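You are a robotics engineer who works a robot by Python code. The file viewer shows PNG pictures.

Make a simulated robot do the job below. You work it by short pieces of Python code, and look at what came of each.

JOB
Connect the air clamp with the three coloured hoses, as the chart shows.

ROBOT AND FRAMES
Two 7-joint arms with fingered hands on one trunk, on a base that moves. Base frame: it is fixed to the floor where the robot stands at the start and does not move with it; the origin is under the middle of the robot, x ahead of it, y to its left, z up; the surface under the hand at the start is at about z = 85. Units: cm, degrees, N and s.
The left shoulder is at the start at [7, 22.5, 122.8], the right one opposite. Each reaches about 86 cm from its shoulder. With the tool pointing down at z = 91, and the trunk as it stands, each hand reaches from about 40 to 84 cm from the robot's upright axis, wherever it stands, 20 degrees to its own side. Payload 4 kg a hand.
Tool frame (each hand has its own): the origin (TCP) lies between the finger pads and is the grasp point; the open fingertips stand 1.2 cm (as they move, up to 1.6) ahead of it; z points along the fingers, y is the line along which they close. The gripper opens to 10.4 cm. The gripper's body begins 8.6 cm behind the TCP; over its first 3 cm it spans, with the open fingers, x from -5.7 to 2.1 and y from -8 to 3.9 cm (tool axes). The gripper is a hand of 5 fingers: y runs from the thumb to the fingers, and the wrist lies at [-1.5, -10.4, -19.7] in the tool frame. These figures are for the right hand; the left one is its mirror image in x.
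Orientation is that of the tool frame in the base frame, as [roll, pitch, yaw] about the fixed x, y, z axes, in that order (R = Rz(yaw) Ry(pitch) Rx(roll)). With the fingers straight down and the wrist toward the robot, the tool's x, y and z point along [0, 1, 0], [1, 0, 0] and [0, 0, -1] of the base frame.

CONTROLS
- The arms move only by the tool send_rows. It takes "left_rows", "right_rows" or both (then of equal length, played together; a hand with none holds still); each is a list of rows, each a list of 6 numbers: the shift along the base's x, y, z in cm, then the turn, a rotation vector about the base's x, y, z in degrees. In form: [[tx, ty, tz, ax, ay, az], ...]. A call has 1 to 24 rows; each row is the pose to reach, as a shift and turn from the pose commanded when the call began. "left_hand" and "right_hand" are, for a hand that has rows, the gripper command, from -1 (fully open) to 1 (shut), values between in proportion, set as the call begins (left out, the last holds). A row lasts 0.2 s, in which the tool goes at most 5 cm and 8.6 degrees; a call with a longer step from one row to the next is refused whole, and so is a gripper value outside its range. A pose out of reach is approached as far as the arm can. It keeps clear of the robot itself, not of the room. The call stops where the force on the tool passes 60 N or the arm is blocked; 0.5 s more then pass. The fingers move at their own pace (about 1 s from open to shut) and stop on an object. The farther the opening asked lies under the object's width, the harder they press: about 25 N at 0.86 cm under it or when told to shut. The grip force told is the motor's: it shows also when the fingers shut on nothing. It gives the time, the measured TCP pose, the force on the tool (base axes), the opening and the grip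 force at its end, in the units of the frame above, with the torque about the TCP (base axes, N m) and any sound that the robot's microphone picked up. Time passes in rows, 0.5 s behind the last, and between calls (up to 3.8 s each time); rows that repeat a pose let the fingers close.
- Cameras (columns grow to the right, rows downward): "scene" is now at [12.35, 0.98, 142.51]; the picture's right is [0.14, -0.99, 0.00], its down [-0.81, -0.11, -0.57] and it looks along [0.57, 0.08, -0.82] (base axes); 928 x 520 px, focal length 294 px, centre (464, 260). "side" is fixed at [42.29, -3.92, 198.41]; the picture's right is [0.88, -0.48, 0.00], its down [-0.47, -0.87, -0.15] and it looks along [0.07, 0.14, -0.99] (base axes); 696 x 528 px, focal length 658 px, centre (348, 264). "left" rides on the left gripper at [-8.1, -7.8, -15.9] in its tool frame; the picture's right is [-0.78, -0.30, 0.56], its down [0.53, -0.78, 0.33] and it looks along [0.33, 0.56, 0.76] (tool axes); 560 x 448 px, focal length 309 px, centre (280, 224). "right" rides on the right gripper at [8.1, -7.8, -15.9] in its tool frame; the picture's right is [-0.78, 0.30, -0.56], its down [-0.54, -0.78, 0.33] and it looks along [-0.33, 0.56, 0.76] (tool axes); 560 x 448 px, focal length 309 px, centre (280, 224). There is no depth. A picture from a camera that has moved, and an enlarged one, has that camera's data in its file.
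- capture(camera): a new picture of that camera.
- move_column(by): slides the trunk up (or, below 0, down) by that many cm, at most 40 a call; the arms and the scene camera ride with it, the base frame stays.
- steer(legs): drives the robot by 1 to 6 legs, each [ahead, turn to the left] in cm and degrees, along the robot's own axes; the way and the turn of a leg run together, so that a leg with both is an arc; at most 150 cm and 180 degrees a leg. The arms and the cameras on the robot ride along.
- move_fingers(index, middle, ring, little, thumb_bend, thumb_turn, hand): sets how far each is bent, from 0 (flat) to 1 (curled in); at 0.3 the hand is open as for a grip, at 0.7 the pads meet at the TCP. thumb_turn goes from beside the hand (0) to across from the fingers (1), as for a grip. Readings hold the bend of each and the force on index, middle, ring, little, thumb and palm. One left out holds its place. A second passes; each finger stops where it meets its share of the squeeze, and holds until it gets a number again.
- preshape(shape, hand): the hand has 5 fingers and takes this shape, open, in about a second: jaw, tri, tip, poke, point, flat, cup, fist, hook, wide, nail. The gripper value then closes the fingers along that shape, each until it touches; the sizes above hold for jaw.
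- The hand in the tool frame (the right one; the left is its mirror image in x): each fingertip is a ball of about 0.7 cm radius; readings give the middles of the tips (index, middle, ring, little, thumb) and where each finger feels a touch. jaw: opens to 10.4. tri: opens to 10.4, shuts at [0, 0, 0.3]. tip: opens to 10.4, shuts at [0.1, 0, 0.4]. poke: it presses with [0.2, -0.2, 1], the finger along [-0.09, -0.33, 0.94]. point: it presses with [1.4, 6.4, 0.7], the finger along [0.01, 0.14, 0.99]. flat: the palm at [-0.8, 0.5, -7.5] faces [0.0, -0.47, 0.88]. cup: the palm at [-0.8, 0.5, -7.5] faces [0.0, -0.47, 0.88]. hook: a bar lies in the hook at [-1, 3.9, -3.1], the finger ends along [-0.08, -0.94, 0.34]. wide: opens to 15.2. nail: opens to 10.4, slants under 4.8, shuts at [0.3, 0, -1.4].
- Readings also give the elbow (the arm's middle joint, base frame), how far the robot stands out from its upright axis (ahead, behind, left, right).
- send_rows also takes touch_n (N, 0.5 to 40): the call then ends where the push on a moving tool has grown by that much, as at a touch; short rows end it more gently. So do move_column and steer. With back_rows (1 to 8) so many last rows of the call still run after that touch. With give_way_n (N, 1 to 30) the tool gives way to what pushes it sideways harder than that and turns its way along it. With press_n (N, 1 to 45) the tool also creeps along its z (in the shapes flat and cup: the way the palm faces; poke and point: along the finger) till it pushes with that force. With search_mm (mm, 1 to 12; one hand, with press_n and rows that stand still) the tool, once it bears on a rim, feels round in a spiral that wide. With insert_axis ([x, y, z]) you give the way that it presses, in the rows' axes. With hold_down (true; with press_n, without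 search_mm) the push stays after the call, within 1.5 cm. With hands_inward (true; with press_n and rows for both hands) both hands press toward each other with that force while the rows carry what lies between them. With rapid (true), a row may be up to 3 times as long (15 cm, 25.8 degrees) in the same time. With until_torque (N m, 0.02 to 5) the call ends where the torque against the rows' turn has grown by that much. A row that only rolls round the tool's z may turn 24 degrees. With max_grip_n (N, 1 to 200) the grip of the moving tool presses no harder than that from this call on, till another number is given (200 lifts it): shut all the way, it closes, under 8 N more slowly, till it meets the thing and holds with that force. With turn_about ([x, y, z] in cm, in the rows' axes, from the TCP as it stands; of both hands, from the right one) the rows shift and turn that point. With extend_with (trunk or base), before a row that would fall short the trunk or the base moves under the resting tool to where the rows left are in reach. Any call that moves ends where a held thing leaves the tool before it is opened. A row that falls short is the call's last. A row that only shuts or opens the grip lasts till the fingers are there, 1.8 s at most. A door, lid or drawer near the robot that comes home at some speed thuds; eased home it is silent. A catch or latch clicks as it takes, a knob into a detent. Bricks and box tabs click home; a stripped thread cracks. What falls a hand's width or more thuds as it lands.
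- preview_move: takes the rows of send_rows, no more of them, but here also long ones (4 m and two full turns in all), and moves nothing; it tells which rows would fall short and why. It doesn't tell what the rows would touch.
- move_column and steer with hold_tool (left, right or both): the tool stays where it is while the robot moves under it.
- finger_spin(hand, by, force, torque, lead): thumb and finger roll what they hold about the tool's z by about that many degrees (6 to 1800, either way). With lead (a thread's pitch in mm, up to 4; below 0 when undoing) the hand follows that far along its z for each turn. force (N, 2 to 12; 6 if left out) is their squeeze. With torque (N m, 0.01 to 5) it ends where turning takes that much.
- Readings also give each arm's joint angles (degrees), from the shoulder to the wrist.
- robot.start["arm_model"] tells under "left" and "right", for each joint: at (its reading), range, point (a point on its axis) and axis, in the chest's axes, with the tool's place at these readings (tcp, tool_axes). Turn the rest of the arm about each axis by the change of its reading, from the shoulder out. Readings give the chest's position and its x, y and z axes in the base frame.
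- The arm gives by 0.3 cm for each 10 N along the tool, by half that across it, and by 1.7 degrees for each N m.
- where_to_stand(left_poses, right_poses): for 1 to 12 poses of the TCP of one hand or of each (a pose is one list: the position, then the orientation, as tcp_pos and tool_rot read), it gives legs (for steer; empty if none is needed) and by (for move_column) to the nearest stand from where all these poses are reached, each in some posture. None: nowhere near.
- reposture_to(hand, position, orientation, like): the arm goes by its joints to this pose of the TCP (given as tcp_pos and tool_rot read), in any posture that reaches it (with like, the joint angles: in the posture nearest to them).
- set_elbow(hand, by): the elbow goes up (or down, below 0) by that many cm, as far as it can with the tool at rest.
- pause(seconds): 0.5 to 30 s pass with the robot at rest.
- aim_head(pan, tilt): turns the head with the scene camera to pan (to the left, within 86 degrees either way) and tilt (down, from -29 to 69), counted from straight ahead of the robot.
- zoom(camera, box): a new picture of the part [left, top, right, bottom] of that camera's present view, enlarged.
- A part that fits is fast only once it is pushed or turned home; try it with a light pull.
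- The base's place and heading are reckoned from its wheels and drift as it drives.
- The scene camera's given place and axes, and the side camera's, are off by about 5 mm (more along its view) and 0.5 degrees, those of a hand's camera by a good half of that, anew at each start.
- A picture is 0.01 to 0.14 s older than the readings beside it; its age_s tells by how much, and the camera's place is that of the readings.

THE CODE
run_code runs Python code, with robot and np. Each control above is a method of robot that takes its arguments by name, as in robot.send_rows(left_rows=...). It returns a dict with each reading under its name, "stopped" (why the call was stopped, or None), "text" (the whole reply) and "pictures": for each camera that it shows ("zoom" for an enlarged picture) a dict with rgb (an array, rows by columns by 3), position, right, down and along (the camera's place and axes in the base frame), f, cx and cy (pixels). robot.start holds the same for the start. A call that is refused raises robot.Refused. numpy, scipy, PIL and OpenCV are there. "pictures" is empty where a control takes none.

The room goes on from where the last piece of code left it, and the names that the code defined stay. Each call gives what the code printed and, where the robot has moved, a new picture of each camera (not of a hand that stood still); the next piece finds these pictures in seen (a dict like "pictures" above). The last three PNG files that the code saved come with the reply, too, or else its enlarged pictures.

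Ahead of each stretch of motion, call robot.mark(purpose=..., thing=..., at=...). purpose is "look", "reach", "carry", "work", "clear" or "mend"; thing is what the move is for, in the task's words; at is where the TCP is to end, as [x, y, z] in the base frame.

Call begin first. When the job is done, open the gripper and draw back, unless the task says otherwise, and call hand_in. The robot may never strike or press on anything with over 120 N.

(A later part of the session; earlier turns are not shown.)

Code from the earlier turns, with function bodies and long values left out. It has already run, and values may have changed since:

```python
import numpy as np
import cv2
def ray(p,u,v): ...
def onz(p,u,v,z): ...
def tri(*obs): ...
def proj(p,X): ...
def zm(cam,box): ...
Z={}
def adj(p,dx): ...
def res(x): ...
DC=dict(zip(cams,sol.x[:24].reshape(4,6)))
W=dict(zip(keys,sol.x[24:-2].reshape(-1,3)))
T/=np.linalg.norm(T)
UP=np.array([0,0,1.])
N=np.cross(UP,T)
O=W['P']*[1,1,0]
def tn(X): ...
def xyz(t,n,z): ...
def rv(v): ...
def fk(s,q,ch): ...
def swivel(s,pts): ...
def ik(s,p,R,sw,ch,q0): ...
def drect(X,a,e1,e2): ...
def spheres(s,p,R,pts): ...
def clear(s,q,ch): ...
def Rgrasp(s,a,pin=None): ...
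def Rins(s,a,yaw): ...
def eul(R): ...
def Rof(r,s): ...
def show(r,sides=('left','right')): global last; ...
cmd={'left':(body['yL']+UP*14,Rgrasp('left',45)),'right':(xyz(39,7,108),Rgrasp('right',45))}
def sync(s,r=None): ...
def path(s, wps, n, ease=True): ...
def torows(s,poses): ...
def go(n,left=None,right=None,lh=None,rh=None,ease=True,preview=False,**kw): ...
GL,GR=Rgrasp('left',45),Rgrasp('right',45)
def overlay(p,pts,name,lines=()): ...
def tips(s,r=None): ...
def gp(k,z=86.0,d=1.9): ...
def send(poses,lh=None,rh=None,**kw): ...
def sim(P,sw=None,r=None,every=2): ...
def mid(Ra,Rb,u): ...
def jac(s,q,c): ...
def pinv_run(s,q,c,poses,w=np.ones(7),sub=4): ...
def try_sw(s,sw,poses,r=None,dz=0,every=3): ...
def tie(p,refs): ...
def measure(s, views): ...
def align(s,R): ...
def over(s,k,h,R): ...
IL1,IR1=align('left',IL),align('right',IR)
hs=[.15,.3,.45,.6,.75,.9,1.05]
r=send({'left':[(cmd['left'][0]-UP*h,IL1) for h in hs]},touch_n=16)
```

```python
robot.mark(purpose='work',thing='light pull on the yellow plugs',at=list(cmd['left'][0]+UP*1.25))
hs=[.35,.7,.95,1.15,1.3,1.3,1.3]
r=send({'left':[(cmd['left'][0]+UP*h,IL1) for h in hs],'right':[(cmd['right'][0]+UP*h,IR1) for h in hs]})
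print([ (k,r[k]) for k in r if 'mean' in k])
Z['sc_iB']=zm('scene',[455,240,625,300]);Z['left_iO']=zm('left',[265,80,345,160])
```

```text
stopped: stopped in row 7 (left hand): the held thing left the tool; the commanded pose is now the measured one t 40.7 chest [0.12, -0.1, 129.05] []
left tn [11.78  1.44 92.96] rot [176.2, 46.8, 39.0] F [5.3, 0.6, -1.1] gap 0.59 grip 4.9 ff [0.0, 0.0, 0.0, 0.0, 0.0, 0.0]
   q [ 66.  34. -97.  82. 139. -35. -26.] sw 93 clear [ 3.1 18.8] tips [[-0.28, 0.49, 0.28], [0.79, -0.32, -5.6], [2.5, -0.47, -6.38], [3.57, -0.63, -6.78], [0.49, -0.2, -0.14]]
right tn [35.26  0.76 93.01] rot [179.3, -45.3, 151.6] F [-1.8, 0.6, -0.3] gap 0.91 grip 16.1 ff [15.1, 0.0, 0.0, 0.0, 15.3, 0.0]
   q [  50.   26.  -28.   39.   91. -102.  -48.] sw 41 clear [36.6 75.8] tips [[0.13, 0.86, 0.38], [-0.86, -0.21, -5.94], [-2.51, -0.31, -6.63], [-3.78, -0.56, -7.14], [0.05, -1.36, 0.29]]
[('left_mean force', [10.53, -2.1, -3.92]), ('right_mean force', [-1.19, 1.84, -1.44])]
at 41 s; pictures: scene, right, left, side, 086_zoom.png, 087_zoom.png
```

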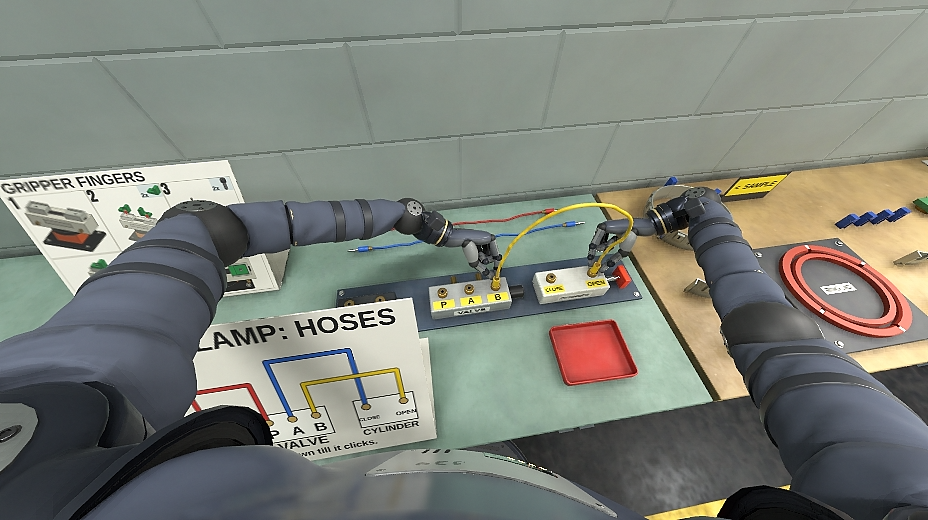

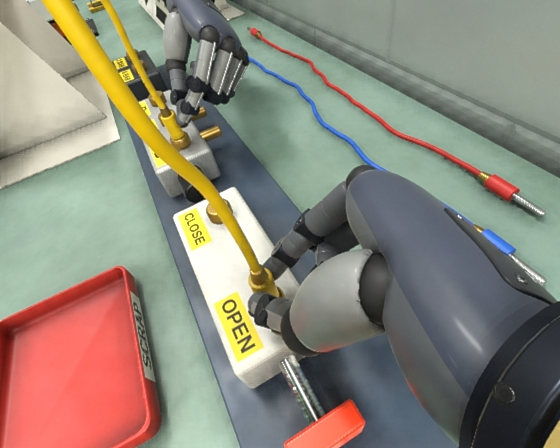

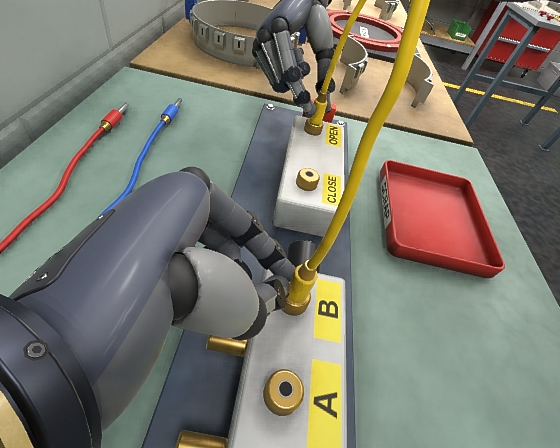

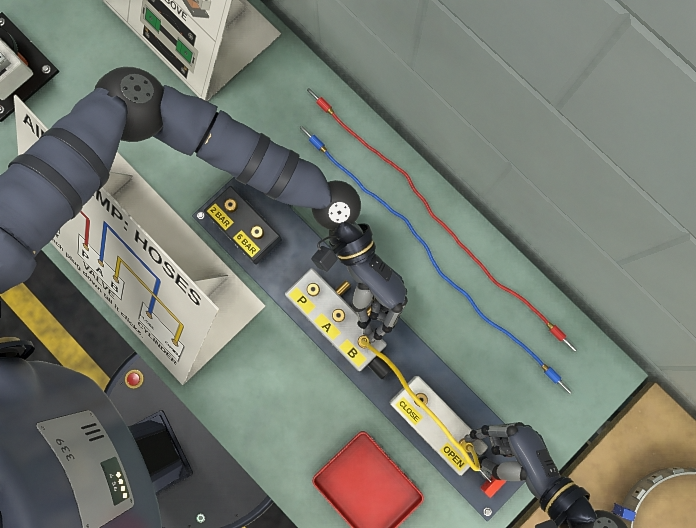

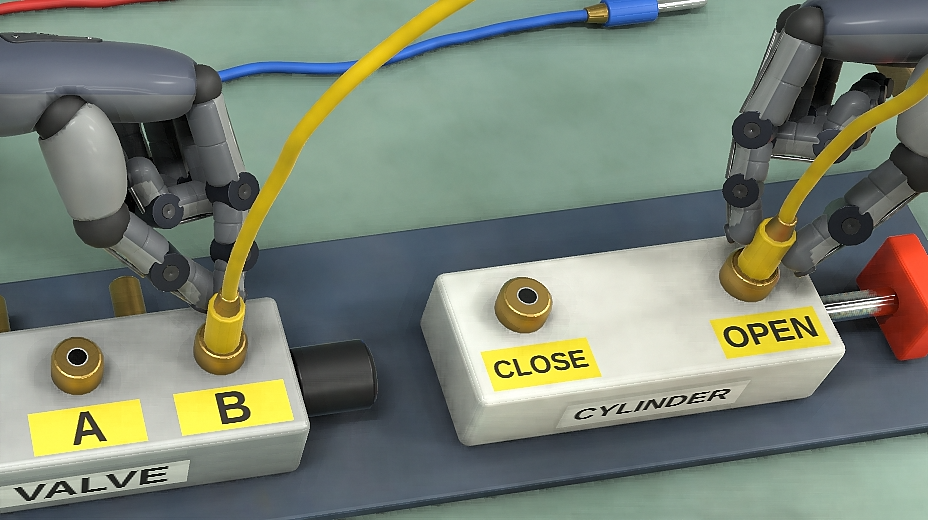

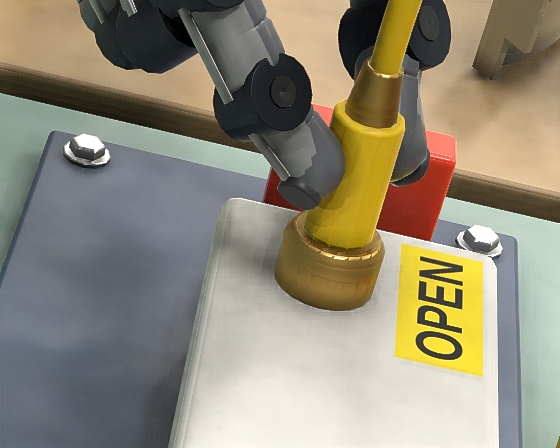

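```python
sync('left');sync('right')
pR,RR=cmd['right']
r=send({'right':[(pR+UP*h,RR) for h in (.15,.3,.3,.3)]});print(r.get('right_mean force'))
def hdir(R): h=R[:,2]*[1,1,0];return h/np.linalg.norm(h)
robot.mark(purpose='clear',thing='yellow plugs',at=list(pR-hdir(RR)*5+UP*5))
pL,RL=cmd['left'];pR,RR=cmd['right']
ks=[(0,0),(0,0),(.3,.1),(1.2,.6),(2.5,1.7),(4,3.3),(5,5)]
r=send({'left':[(pL-hdir(RL)*(a+.2)+UP*b,RL) for a,b in ks],'right':[(pR-hdir(RR)*a+UP*(b-.15),RR) for a,b in ks]},lh=0.3,rh=0.3)
```

```text
stopped: None t 42.1 chest [0.31, 0.08, 129.14] []
right tn [35.21  0.69 93.02] rot [179.3, -45.3, 151.6] F [1.6, -0.9, -7.2] gap 0.79 grip 25.7 ff [21.0, 0.1, 0.0, 0.1, 21.5, 0.0]
   q [  49.   26.  -28.   39.   91. -102.  -47.] sw 41 clear [36.5 75.6] tips [[0.19, 0.93, 0.37], [-0.86, -0.21, -5.94], [-2.51, -0.31, -6.63], [-3.78, -0.56, -7.14], [0.11, -1.41, 0.37]]
[0.97, -0.6, -5.92]
stopped: None t 44.2 chest [-0.02, -0.03, 129.06] []
left tn [ 9.27  5.53 98.01] rot [176.2, 46.9, 38.7] F [-0.7, 0.1, -0.4] gap 3.77 grip 0.2 ff [0.0, 0.0, 0.0, 0.0, 0.0, 0.0]
   q [ 71.  37. -94.  80. 140. -44. -24.] sw 92 clear [ 5.  18.5] tips [[-0.04, 2.49, 0.42], [0.89, -0.43, -4.69], [2.54, -0.75, -5.48], [3.67, -0.8, -6.17], [0.06, -2.61, 0.35]]
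right tn [38.15  3.35 96.45] rot [179.3, -45.3, 151.6] F [0.1, -0.3, -0.5] gap 3.73 grip 0.1 ff [0.0, 0.0, 0.0, 0.1, 0.1, 0.0]
   q [  68.   20.  -31.    7.   85. -105.  -62.] sw -139 clear [35.4 78.4] tips [[0.01, 2.62, 0.4], [-0.91, -0.41, -4.65], [-2.44, -0.72, -5.46], [-3.53, -0.83, -6.18], [0.03, -2.78, 0.31]]
at 44 s; pictures: scene, right, left, side
```

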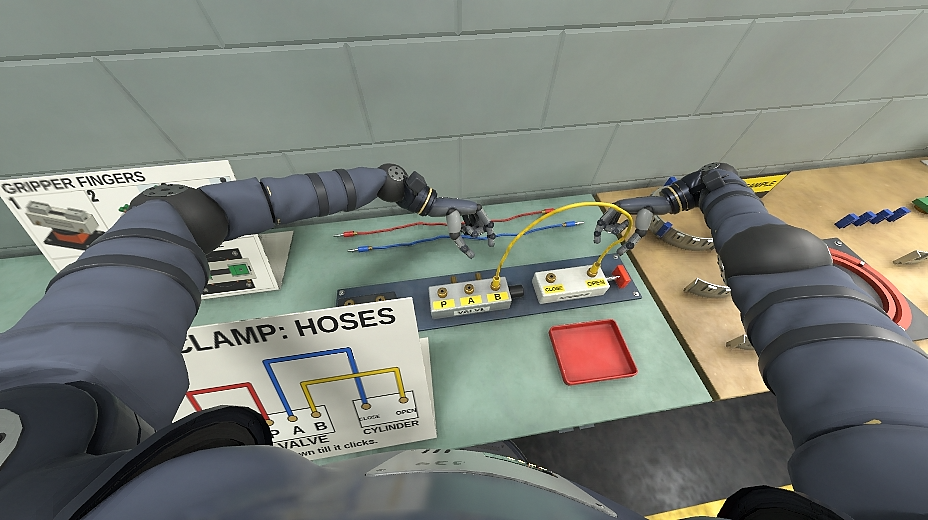

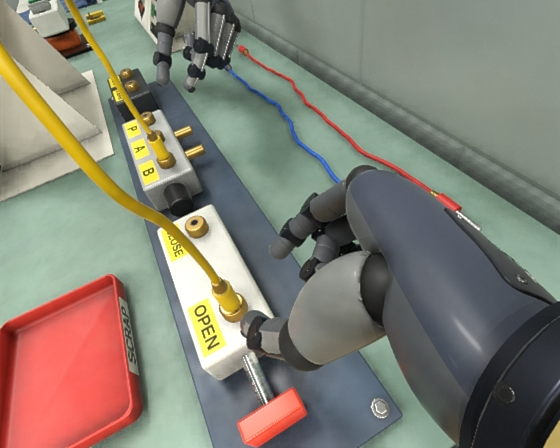

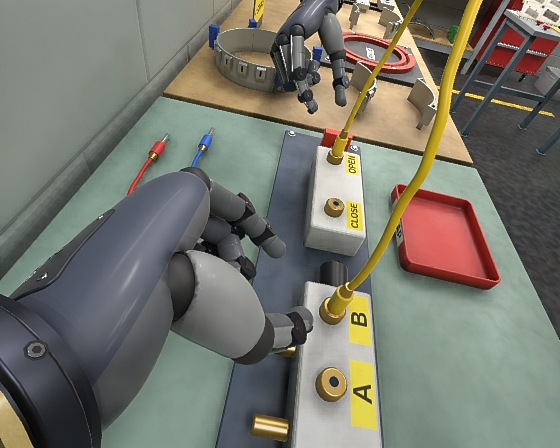

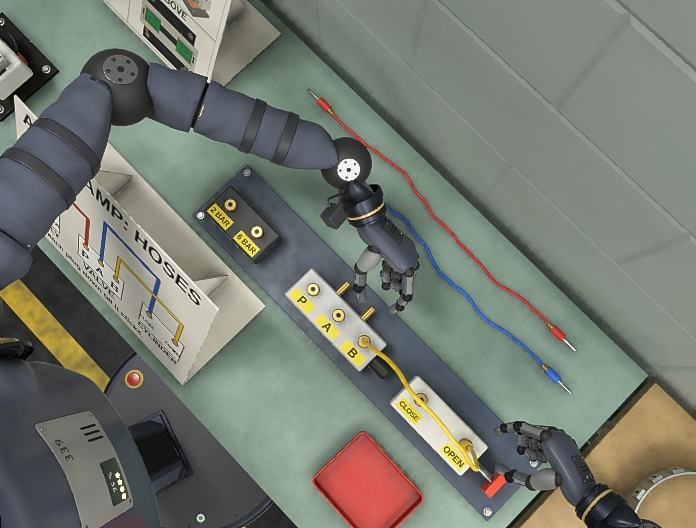

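```python
sync('left');sync('right')
def hose3d(col,pa,pb,box=None):
    def mask(p):
        h=cv2.cvtColor(np.ascontiguousarray(p['rgb']).astype(np.uint8),cv2.COLOR_RGB2HSV)
        H,S_,V=h[...,0].astype(int),h[...,1],h[...,2]
        m={'y':(H>20)&(H<32),'r':(H<5)|(H>172),'b':(H>100)&(H<118)}[col]
        return (m&(S_>150)&(V>110))
    return mask(pa),mask(pb)
a,b=adj(seen['side'],DC['side']),adj(seen['scene'],DC['scene'])
ma,mb=hose3d('y',a,b);dt=cv2.distanceTransform((~mb).astype(np.uint8),cv2.DIST_L2,3)
for u,v in[(378,347),(393,361),(405,378),(415,394),(430,411),(445,430),(458,450),(468,466),(477,468),(474,456)]:
    ys,xs=np.nonzero(ma[v-4:v+5,u-4:u+5]);u2,v2=u-4+xs.mean(),v-4+ys.mean()
    c=[]
    for z in np.arange(95,125,.5):
        X=onz(a,u2,v2,z);x,y=proj(b,X)
        if dt[int(round(y)),int(round(x))]<1:c.append(z)
    print((u,v),c, tn(onz(a,u2,v2,max(c))) if c else None)
```

```text
(378, 347) [np.float64(106.5), np.float64(107.0), np.float64(107.5), np.float64(108.0), np.float64(108.5)] [ 14.03  -0.41 108.5 ]
(393, 361) [np.float64(110.5), np.float64(111.0), np.float64(111.5)] [ 16.62  -0.26 111.5 ]
(405, 378) [np.float64(113.0), np.float64(113.5), np.float64(114.0)] [ 19.    -0.71 114.  ]
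(415, 394) [np.float64(114.5), np.float64(115.0), np.float64(115.5)] [ 21.26  -1.14 115.5 ]
(430, 411) [np.float64(115.0), np.float64(115.5)] [ 23.93  -1.17 115.5 ]
(445, 430) [np.float64(114.5), np.float64(115.0), np.float64(115.5)] [ 26.88  -1.37 115.5 ]
(458, 450) [np.float64(95.0), np.float64(95.5), np.float64(96.0), np.float64(96.5), np.float64(97.0), np.float64(97.5), np.float64(98.0), np.float64(98.5), np.float64(99.0), np.float64(99.5), np.float64(100.0), np.float64(100.5), np.float64(113.0), np.float64(113.5), np.float64(114.0)] [ 29.95  -1.66 114.  ]
(468, 466) [np.float64(104.5), np.float64(105.0), np.float64(105.5), np.float64(106.0), np.float64(106.5), np.float64(111.5), np.float64(112.0), np.float64(112.5)] [ 32.4   -2.13 112.5 ]
(477, 468) [np.float64(105.0), np.float64(105.5), np.float64(106.0), np.float64(106.5), np.float64(107.0), np.float64(107.5), np.float64(108.0), np.float64(108.5), np.float64(110.0), np.float64(110.5), np.float64(111.0), np.float64(111.5)] [ 33.33  -1.8  111.5 ]
(474, 456) [np.float64(101.5), np.float64(102.0), np.float64(102.5), np.float64(103.0), np.float64(103.5), np.float64(111.5), np.float64(112.0)] [ 32.34  -1.06 112.  ]
at 44 s; pictures: none, as the robot has not moved
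```

```python
ARCH=[np.array([xyz(*p) for p in[(12,0,95),(12.3,0,100),(13,-.2,104),(14,-.4,107.5),(16.6,-.3,111),(19,-.7,113.5),(21.3,-1.1,115),(24,-1.2,115.3),(27,-1.4,115),(30,-1.7,113.5),(32.4,-2.1,112),(33.6,-1.6,108),(34,-1,103),(34.5,-.3,99),(34.8,0,95)]])]
def sim2(P,sw={},dz=0,every=2,r=None,q0=None):
    r=r or last;c=np.array(r['chest position'])+[0,0,dz];Q={}
    for s in P:
        q=np.array(r[s+'_joint angles']) if q0 is None or s not in q0 else q0[s]
        if s in sw:
            Q[s]=[]
            for p,R in P[s]:
                q=q.copy();q[3]=max(q[3],30);q,e=ik(s,p,R,sw[s],c,q);Q[s].append(q)
        else: Q[s]=pinv_run(s,q,c,P[s])
    n=len(next(iter(P.values())))
    for i in range(n):
        if not(i%every==0 or i==n-1):continue
        out=f'{i:2d}';SP=[]
        for s in P:
            q=Q[s][i];p,R,pts,_=fk(s,q,c);X,rad=spheres(s,p,R,pts);SP.append((X,rad))
            da=[(np.linalg.norm(X[:,None]-A[None],axis=2)-rad[:,None]).min() for A in ARCH]
            out+=f' |{s[0]} {tn(p).round(0)} q{q.round(0)} sw{swivel(s,pts):.0f} e{np.linalg.norm(p-P[s][i][0]):.1f} c{np.round(clear(s,q,c),0)} arch{np.round(da,0)} n{((X-O)@N+rad).max():.0f}'
        if len(SP)==2: out+=' hh %.0f'%(np.linalg.norm(SP[0][0][:,None]-SP[1][0][None],axis=2)-SP[0][1][:,None]-SP[1][1][None]).min()
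        print(out)
    return {s:Q[s][-1] for s in Q}
RL,RR=cmd['left'][1],cmd['right'][1]
wl=[(xyz(3,9,102),mid(RL,GL,.25)),(xyz(-10,17,104),mid(RL,GL,.65)),(gp('rL',101),GL)]
wr=[(xyz(39.5,6.5,104),mid(RR,GR,.22)),(xyz(38.5,15,112),mid(RR,GR,.6)),(gp('rR',111),GR)]
P=go(22,left=wl,right=wr,preview=True);q=sim2(P,sw={'right':45})
```

```text
every row is in reach
left fingertips at the last pose, as now bent (base frame): [[62.6, 39.9, 100.7], [60.6, 36.2, 104.9], [60.2, 36.7, 106.6], [60.0, 36.9, 107.9], [57.7, 38.4, 100.8]]
right fingertips at the last pose, as now bent (base frame): [[78.5, -14.7, 110.8], [74.8, -12.7, 115.1], [74.7, -13.3, 116.8], [74.7, -13.6, 118.0], [73.4, -16.1, 110.9]]
 0 |l [ 9.  6. 99.] q[ 74.  38. -96.  83. 137. -41. -20.] sw94 e0.0 c[ 6. 19.] arch[9.] n18 |r [38.  4. 98.] q[  62.   26.  -36.   25.   93. -103.  -52.] sw45 e0.0 c[37. 79.] arch[8.] n12 hh 26
 2 |l [  7.   7. 100.] q[  82.   41. -103.   89.  130.  -37.   -9.] sw100 e0.0 c[ 9. 19.] arch[11.] n17 |r [ 39.   5. 100.] q[  59.   30.  -34.   41.   91. -100.  -42.] sw45 e0.0 c[37. 79.] arch[9.] n13 hh 29
 4 |l [  5.   8. 101.] q[  93.   43. -113.   95.  121.  -34.    5.] sw106 e0.0 c[12. 20.] arch[13.] n17 |r [ 39.   6. 103.] q[ 59.  33. -33.  52.  87. -96. -34.] sw45 e0.0 c[38. 80.] arch[11.] n14 hh 31
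 6 |l [  2.  10. 102.] q[ 103.   42. -122.   99.  109.  -33.   21.] sw113 e0.0 c[14. 23.] arch[16.] n18 |r [ 40.   8. 106.] q[ 61.  34. -33.  60.  80. -94. -28.] sw45 e0.0 c[38. 80.] arch[12.] n15 hh 33
 8 |l [ -1.  12. 103.] q[ 112.   41. -130.  102.   98.  -35.   36.] sw119 e0.0 c[16. 25.] arch[19.] n19 |r [ 40.  10. 109.] q[ 64.  33. -35.  66.  72. -92. -21.] sw45 e0.0 c[38. 79.] arch[13.] n17 hh 32
10 |l [ -5.  14. 104.] q[ 118.   39. -136.  103.   88.  -40.   48.] sw124 e0.0 c[17. 27.] arch[18.] n21 |r [ 39.  13. 111.] q[ 67.  30. -37.  70.  61. -91. -16.] sw45 e0.0 c[38. 75.] arch[13.] n19 hh 29
12 |l [ -9.  16. 104.] q[ 121.   36. -140.  103.   80.  -47.   56.] sw128 e0.0 c[18. 28.] arch[18.] n23 |r [ 38.  15. 112.] q[ 68.  26. -38.  72.  49. -90. -12.] sw45 e0.0 c[37. 70.] arch[12.] n22 hh 25
14 |l [-12.  18. 104.] q[ 122.   33. -144.  102.   74.  -53.   63.] sw133 e0.0 c[18. 26.] arch[18.] n25 |r [ 38.  18. 112.] q[ 67.  22. -40.  72.  36. -88.  -8.] sw45 e0.0 c[36. 66.] arch[9.] n24 hh 21
16 |l [-16.  20. 103.] q[ 118.   32. -144.   99.   67.  -61.   68.] sw133 e0.0 c[18. 23.] arch[18.] n26 |r [ 36.  20. 112.] q[ 67.  17. -43.  71.  23. -87.  -5.] sw45 e0.0 c[33. 61.] arch[6.] n26 hh 19
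18 |l [-19.  22. 102.] q[ 114.   31. -144.   96.   61.  -68.   70.] sw134 e0.0 c[17. 20.] arch[19.] n28 |r [ 35.  22. 112.] q[ 67.  11. -45.  67.  12. -85.  -2.] sw45 e0.0 c[32. 58.] arch[4.] n28 hh 17
20 |l [-22.  24. 101.] q[ 110.   31. -144.   91.   57.  -73.   72.] sw134 e0.0 c[16. 19.] arch[21.] n29 |r [ 34.  24. 111.] q[ 68.   6. -47.  61.   2. -82.   1.] sw45 e0.0 c[30. 55.] arch[2.] n29 hh 17
21 |l [-23.  25. 101.] q[ 108.   30. -144.   89.   55.  -75.   73.] sw135 e0.0 c[15. 18.] arch[21.] n30 |r [ 33.  25. 111.] q[ 68.   4. -48.  58.  -2. -81.   2.] sw45 e0.0 c[28. 54.] arch[1.] n30 hh 17
at 44 s; pictures: scene, side
```

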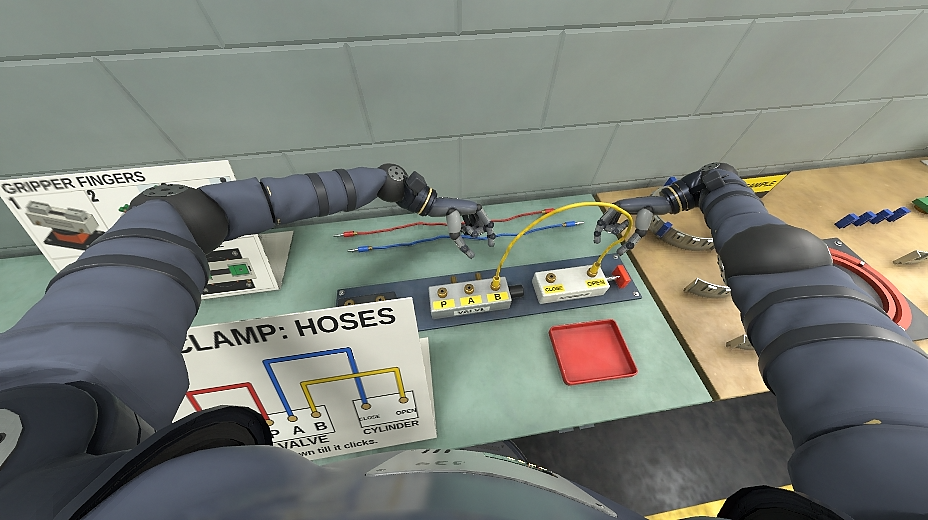

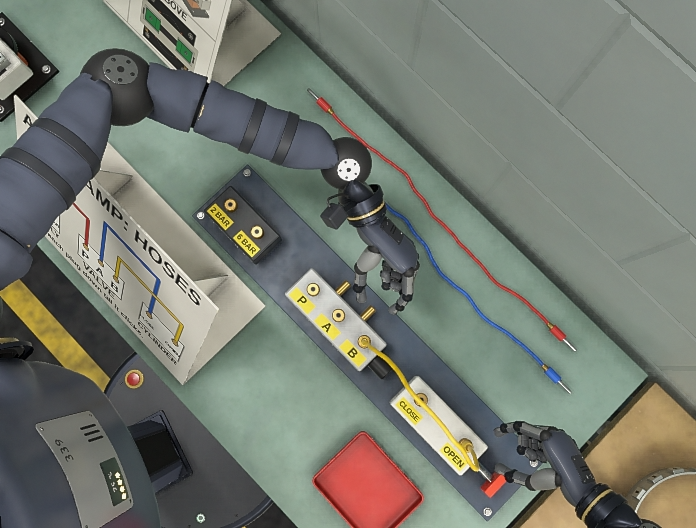

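```python
robot.mark(purpose='reach',thing='both plugs of the red hose',at=list(gp('rR')))
r=go(22,left=wl,right=wr)
```

```text
stopped: None t 49.2 chest [-0.04, 0.01, 128.95] []
left tn [-23.01  24.79 100.84] rot [180.0, -45.2, 106.0] F [1.3, 0.1, -0.8] gap 3.77 grip 0.1 ff [0.1, 0.1, 0.1, 0.0, 0.1, 0.0]
   q [  98.   38. -126.   89.   45.  -85.   64.] sw 118 clear [12.9 17.8] tips [[-0.04, 2.49, 0.42], [0.89, -0.43, -4.69], [2.54, -0.75, -5.48], [3.67, -0.8, -6.17], [0.06, -2.61, 0.35]]
right tn [ 33.3   24.84 110.99] rot [-179.9, 45.1, 106.0] F [-0.5, 0.7, 0.3] gap 3.73 grip 0.1 ff [0.0, 0.0, 0.0, 0.0, 0.0, 0.0]
   q [ 75.   8. -64.  58.  12. -81.  11.] sw 62 clear [30.4 53.4] tips [[0.01, 2.62, 0.4], [-0.91, -0.41, -4.65], [-2.44, -0.72, -5.46], [-3.53, -0.83, -6.18], [0.03, -2.78, 0.31]]
at 49 s; pictures: scene, right, left, side
```

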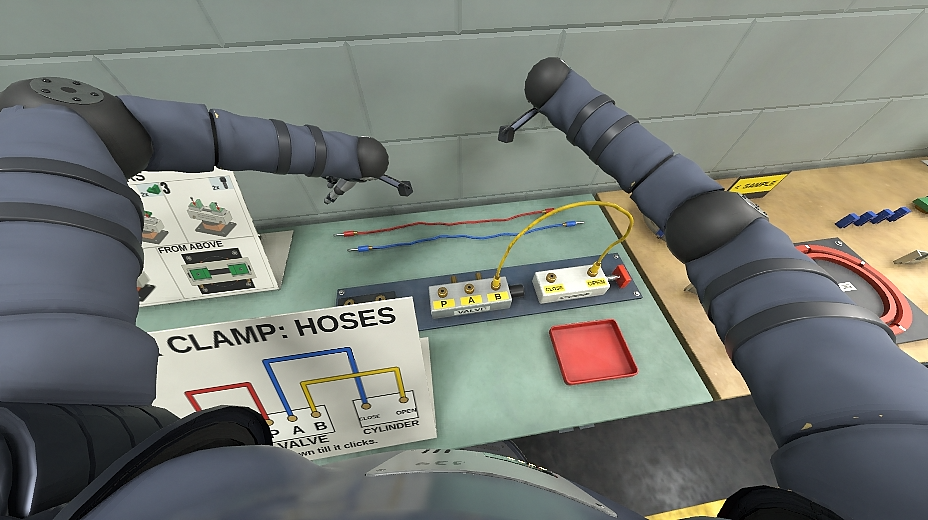

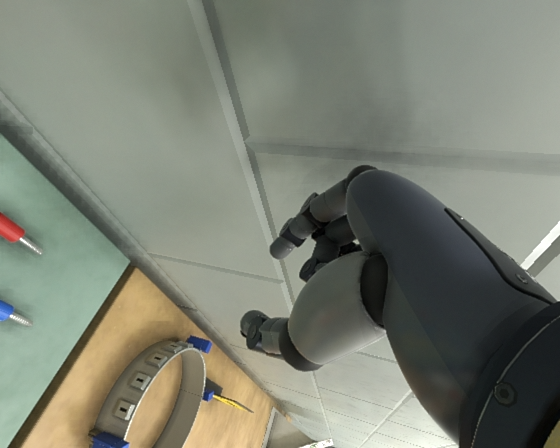

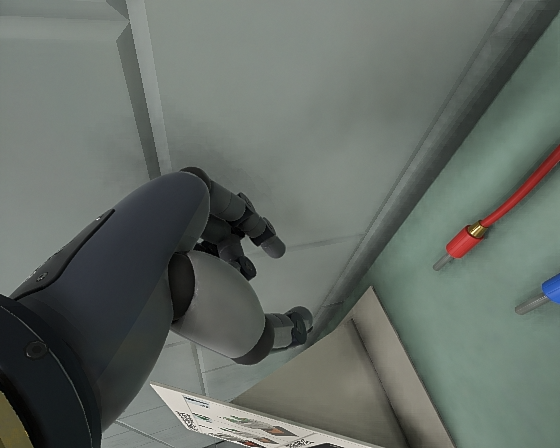

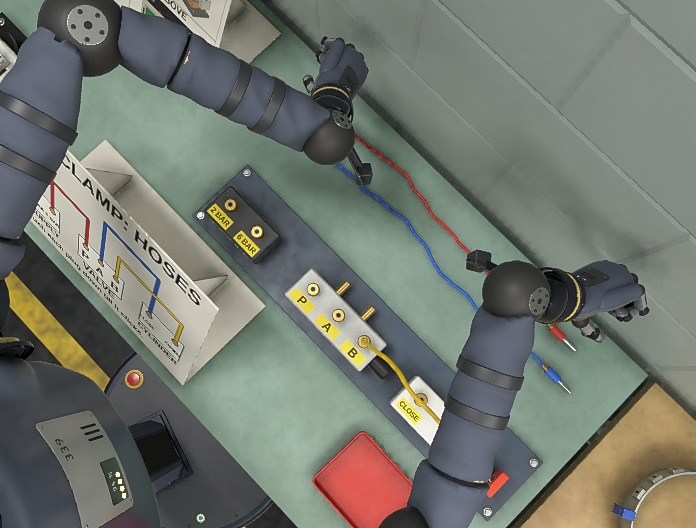

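```python
r=robot.move_column(by=-3);show(r);sync('left');sync('right')
c=np.array(r['chest position']);q0=np.array(r['left_joint angles']);p,R,pts,_=fk('left',q0,c)
q,e=ik('left',p,R,131,c,q0);by=fk('left',q,c)[2][3][2]-pts[3][2];print(q,by)
r=robot.set_elbow(hand='left',by=float(round(by,1)));show(r);sync('left')
r=go(12,left=[(gp('rL',90),GL)],right=[(gp('rR',93),GR)],lh=0.34,rh=0.34)
```

```text
stopped: None t 50.3 chest [0.1, -0.08, 125.8] []
left tn [-23.03  24.8   97.96] rot [180.0, -45.2, 106.0] F [0.7, -0.3, -1.6] gap 3.77 grip 0.0 ff [0.0, 0.0, 0.0, 0.1, 0.1, 0.0]
   q [  98.   38. -126.   89.   45.  -85.   64.] sw 117 clear [ 9.8 18.4] tips [[-0.04, 2.49, 0.42], [0.89, -0.43, -4.69], [2.54, -0.75, -5.48], [3.67, -0.8, -6.17], [0.06, -2.61, 0.35]]
right tn [ 33.35  24.9  108.19] rot [179.9, 45.1, 106.0] F [-0.8, 0.5, -0.9] gap 3.73 grip 0.1 ff [0.1, 0.1, 0.1, 0.0, 0.1, 0.0]
   q [ 75.   8. -65.  58.  13. -81.  12.] sw 63 clear [29.7 53.5] tips [[0.01, 2.62, 0.4], [-0.91, -0.41, -4.65], [-2.44, -0.72, -5.46], [-3.53, -0.83, -6.18], [0.03, -2.78, 0.31]]
[ 106.16   32.23 -140.28   88.8    53.12  -77.34   70.59] 3.94364041202428
stopped: None t 51.1 chest [-0.05, -0.16, 125.96] []
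left tn [-22.85  24.83  97.97] rot [180.0, -45.2, 105.9] F [0.6, 0.1, -0.3] gap 3.77 grip 0.2 ff [0.1, 0.0, 0.0, 0.0, 0.1, 0.0]
   q [ 105.   33. -139.   89.   52.  -78.   70.] sw 129 clear [11.8 18.3] tips [[-0.04, 2.49, 0.42], [0.89, -0.43, -4.69], [2.54, -0.75, -5.48], [3.67, -0.8, -6.17], [0.06, -2.61, 0.35]]
right tn [ 33.16  24.93 108.07] rot [-179.9, 45.1, 106.1] F [0.3, -0.7, -0.1] gap 3.73 grip 0.1 ff [0.0, 0.0, 0.0, 0.0, 0.1, 0.0]
   q [ 75.   8. -65.  58.  13. -81.  12.] sw 63 clear [29.6 53.4] tips [[0.01, 2.62, 0.4], [-0.91, -0.41, -4.65], [-2.44, -0.72, -5.46], [-3.53, -0.83, -6.18], [0.03, -2.78, 0.31]]
stopped: None t 54.0 chest [0.01, 0.04, 125.89] []
left tn [-23.08  24.62  89.82] rot [-179.9, -44.9, 106.1] F [-0.5, 0.3, 0.3] gap 3.6 grip 0.1 ff [0.1, 0.1, 0.0, 0.0, 0.1, 0.0]
   q [  87.   35. -126.   81.   40.  -80.   69.] sw 119 clear [ 6.7 18.2] tips [[0.03, 2.42, 0.38], [0.89, -0.43, -4.69], [2.54, -0.75, -5.48], [3.63, -0.78, -6.06], [0.06, -2.56, 0.27]]
right tn [33.27 24.78 92.93] rot [-179.8, 45.0, 106.6] F [-0.4, 0.5, -0.2] gap 3.49 grip 0.0 ff [0.0, 0.1, 0.0, 0.0, 0.1, 0.1]
   q [ 64.   5. -70.  46.   5. -66.  22.] sw 64 clear [26.9 53.3] tips [[-0.02, 2.51, 0.47], [-0.91, -0.41, -4.65], [-2.44, -0.72, -5.46], [-3.53, -0.83, -6.18], [0.01, -2.55, 0.37]]
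at 54 s; pictures: scene, right, left, side
```

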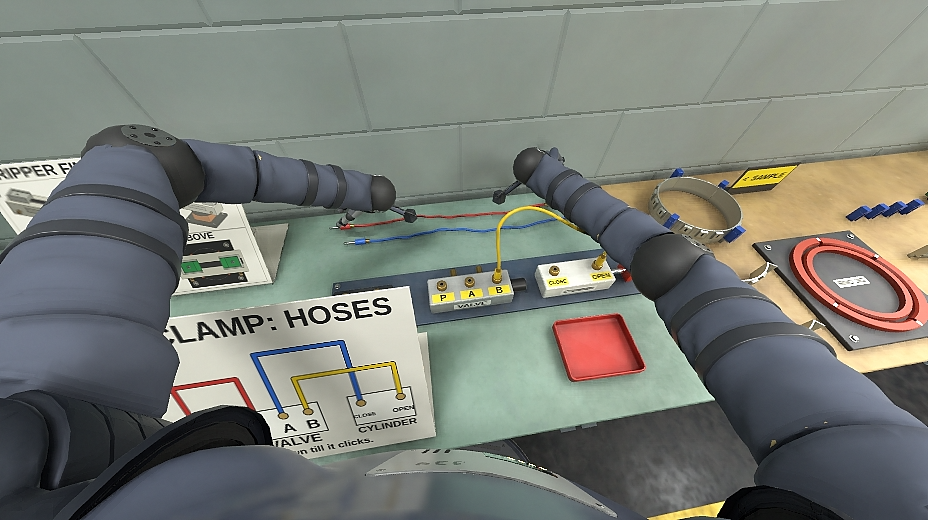

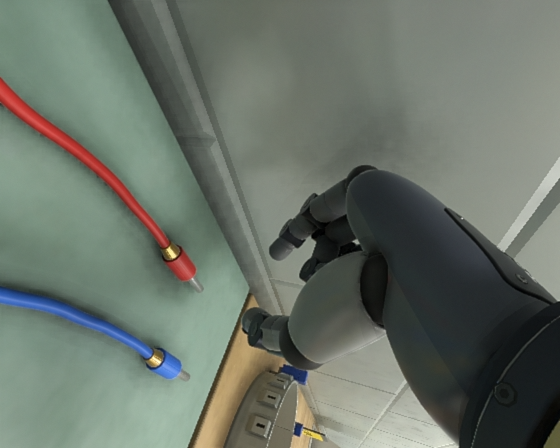

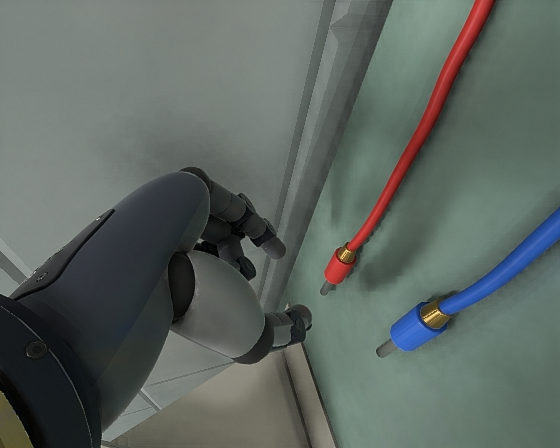

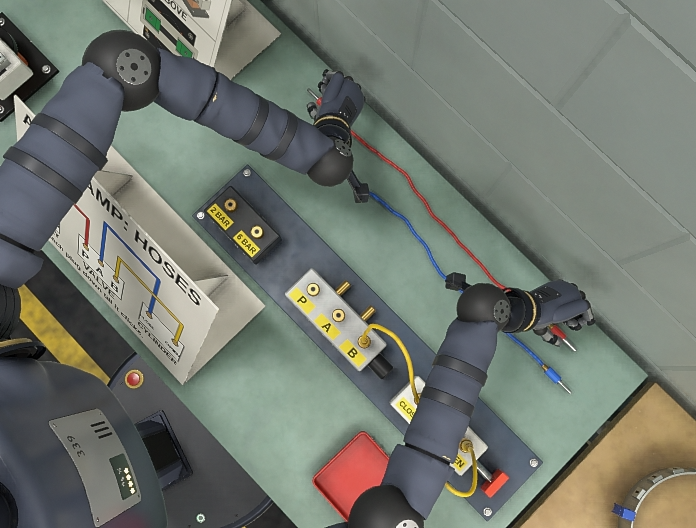

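```python
Z['left_g1']=zm('left',[245,200,395,350]);Z['right_g1']=zm('right',[140,200,310,380])
for s,e in(('left','L'),('right','R')):
    tp=tips(s)
    pts={k:W[k] for k in W if k[1:2]==e and len(k)==5 and k[0] in 'rb'};pts.update(i=tp[0],th=tp[4])
    overlay(Z[s+'_g1'],pts,s+'_o.png')
```

```text
at 54 s; pictures: left_o.png, right_o.png
```

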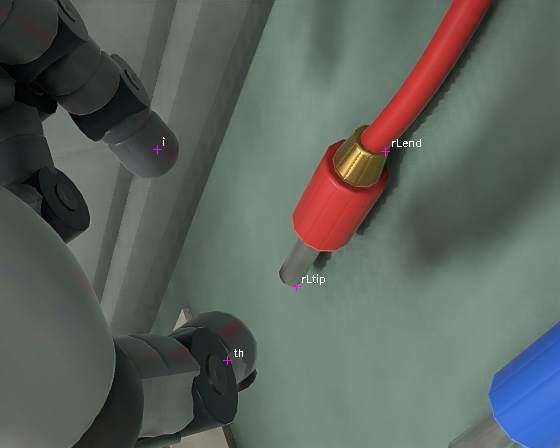

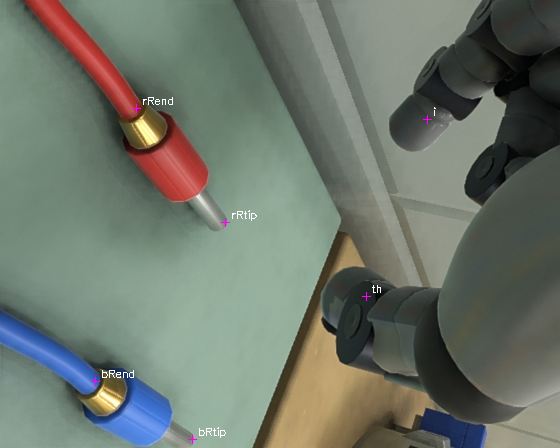

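```python
W['rLtip']=W['rLtip']+N*.12;W['rLend']=W['rLend']+N*.12
zl=list(np.linspace(90,86.5,9)[1:])+[86.35,86.2,86.1,86.0];zr=list(np.linspace(93,86.5,9)[1:])+[86.35,86.2,86.1,86.0]
r=send({'left':[(gp('rL',z),GL) for z in zl],'right':[(gp('rR',z),GR) for z in zr]},touch_n=6)
print(r.get('left_touch'),r.get('right_touch'))
Z['left_g2']=zm('left',[215,210,345,340]);Z['right_g2']=zm('right',[205,210,335,340])
```

```text
stopped: None t 57.8 chest [-0.01, 0.0, 126.2] []
left tn [-23.12  24.82  86.08] rot [-180.0, -44.9, 106.2] F [0.8, 0.4, 2.0] gap 3.6 grip 0.1 ff [0.8, 0.0, 0.0, 0.0, 0.9, 0.0]
   q [  80.   34. -121.   75.   36.  -79.   70.] sw 116 clear [ 4.7 17.9] tips [[0.03, 2.42, 0.38], [0.89, -0.43, -4.69], [2.54, -0.75, -5.48], [3.63, -0.78, -6.06], [0.06, -2.56, 0.27]]
right tn [33.44 24.82 86.05] rot [179.8, 45.2, 106.2] F [0.2, -0.1, 3.5] gap 3.51 grip 0.1 ff [2.1, 0.0, 0.0, 0.0, 1.1, 0.0]
   q [ 62.  -2. -75.  28.   3. -54.  28.] sw 68 clear [24.4 53.5] tips [[0.0, 2.4, 0.39], [-0.91, -0.41, -4.65], [-2.44, -0.72, -5.46], [-3.53, -0.83, -6.18], [0.01, -2.55, 0.37]]
[[-0.28, 2.63, 1.17], None, None, None, [-0.32, -2.82, 1.22]] [[0.21, 2.73, 1.2], None, None, None, [0.24, -2.76, 1.3]]
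at 58 s; pictures: scene, right, left, side, 103_zoom.png, 104_zoom.png
```

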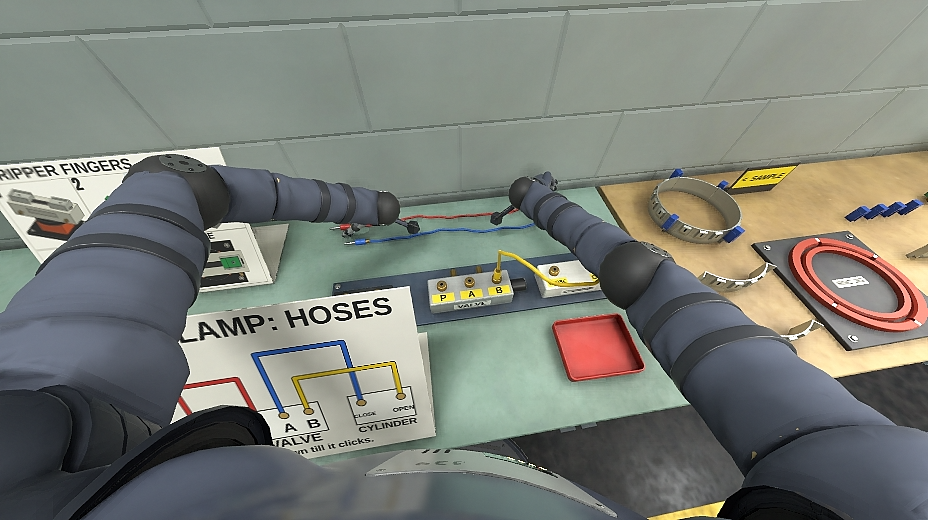

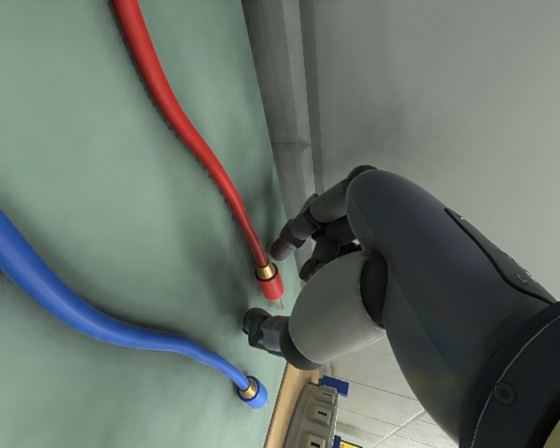

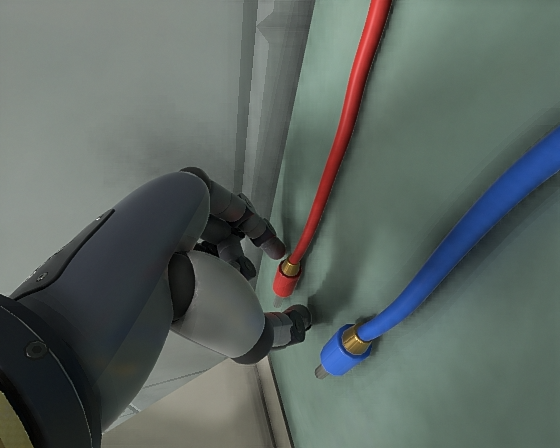

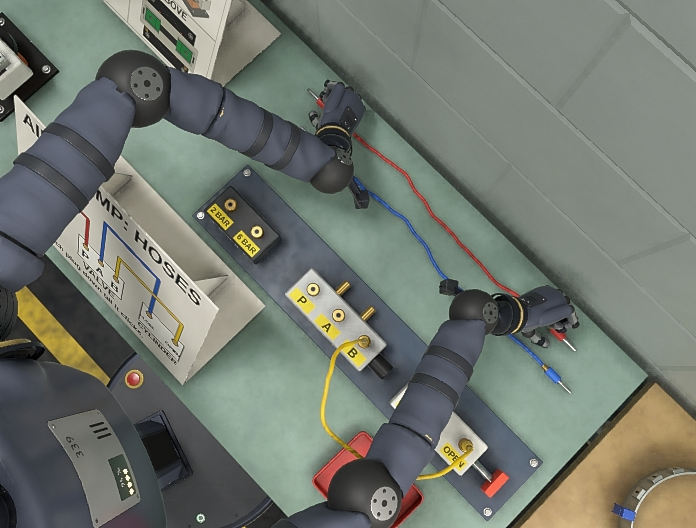

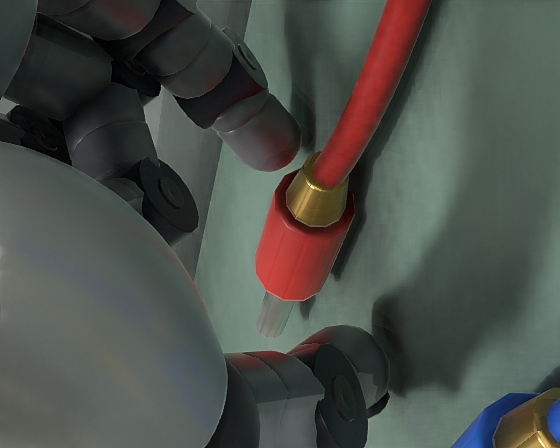

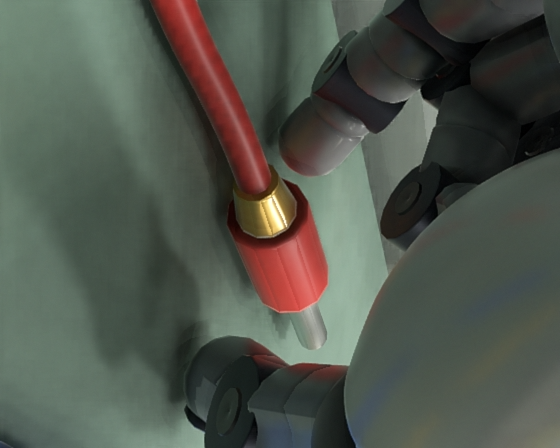

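```python
r=send({'left':[cmd['left']]*5,'right':[(cmd['right'][0]+UP*.03,GR)]*5},lh=1,rh=1)
print(r.get('left_touch'),r.get('right_touch'))
if min(r['left_finger_gap'],r['right_finger_gap'])>0.6:
    robot.mark(purpose='carry',thing='red hose',at=list(W['P']+UP*6))
    r=go(7,left=[(gp('rL',93)+T*1.5-N*.5,GL)],right=[(gp('rR',93)-T*1.5-N*.5,GR)])
    print(r.get('left_touch'),r.get('right_touch'))
Z['left_g4']=zm('left',[215,210,345,340]);Z['right_g4']=zm('right',[205,210,335,340])
```

```text
stopped: None t 59.3 chest [0.01, -0.01, 126.19] []
left tn [-23.2   24.92  86.07] rot [179.8, -45.0, 106.3] F [1.7, 0.9, 3.8] gap 0.84 grip 13.5 ff [5.1, 0.0, 0.0, 0.0, 1.5, 0.1]
   q [  80.   34. -121.   75.   36.  -79.   70.] sw 116 clear [ 4.8 17.9] tips [[0.02, 1.33, 0.5], [0.89, -0.43, -4.69], [2.54, -0.75, -5.48], [3.63, -0.78, -6.06], [-0.01, -1.34, 0.23]]
right tn [33.33 24.88 86.12] rot [179.8, 45.3, 106.2] F [1.3, 0.8, 3.2] gap 1.22 grip 25.2 ff [11.2, 0.0, 0.0, 0.0, 7.5, 0.0]
   q [ 62.  -2. -75.  28.   3. -54.  28.] sw 68 clear [24.4 53.4] tips [[0.13, 1.14, 0.4], [-0.9, -0.44, -4.74], [-2.47, -0.73, -5.57], [-3.53, -0.83, -6.18], [0.07, -1.44, 0.23]]
[[-0.2, 1.22, 1.03], None, None, None, [-0.01, -0.73, 0.3]] [[0.2, 0.9, 0.68], None, None, None, [0.02, -0.85, 0.33]]
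stopped: None t 61.2 chest [0.09, -0.05, 126.25] []
left tn [-21.67  24.22  92.94] rot [-179.8, -44.9, 106.1] F [-0.3, 0.1, -0.1] gap 0.77 grip 11.4 ff [10.9, 0.0, 0.0, 0.0, 10.8, 0.0]
   q [  88.   36. -120.   84.   39.  -85.   66.] sw 113 clear [ 7.3 18.6] tips [[-0.08, 1.08, 0.54], [0.94, -0.23, -5.82], [2.54, -0.55, -6.5], [3.72, -0.5, -7.1], [-0.15, -1.3, 0.29]]
right tn [32.05 24.33 92.91] rot [180.0, 45.1, 106.4] F [0.0, 0.1, 0.3] gap 0.9 grip 11.3 ff [9.7, 0.0, 0.0, 0.0, 10.0, 0.0]
   q [ 66.   5. -77.  48.   9. -68.  26.] sw 70 clear [26.5 51.9] tips [[0.28, 0.99, 0.41], [-0.9, -0.24, -5.9], [-2.44, -0.55, -6.56], [-3.68, -0.45, -7.06], [0.03, -1.4, 0.31]]
[[-0.08, 0.71, 0.37], None, None, None, [-0.11, -0.78, 0.33]] [[0.32, 0.69, 0.51], None, None, None, [0.17, -0.82, 0.26]]
at 61 s; pictures: scene, right, left, side, 108_zoom.png, 109_zoom.png
```

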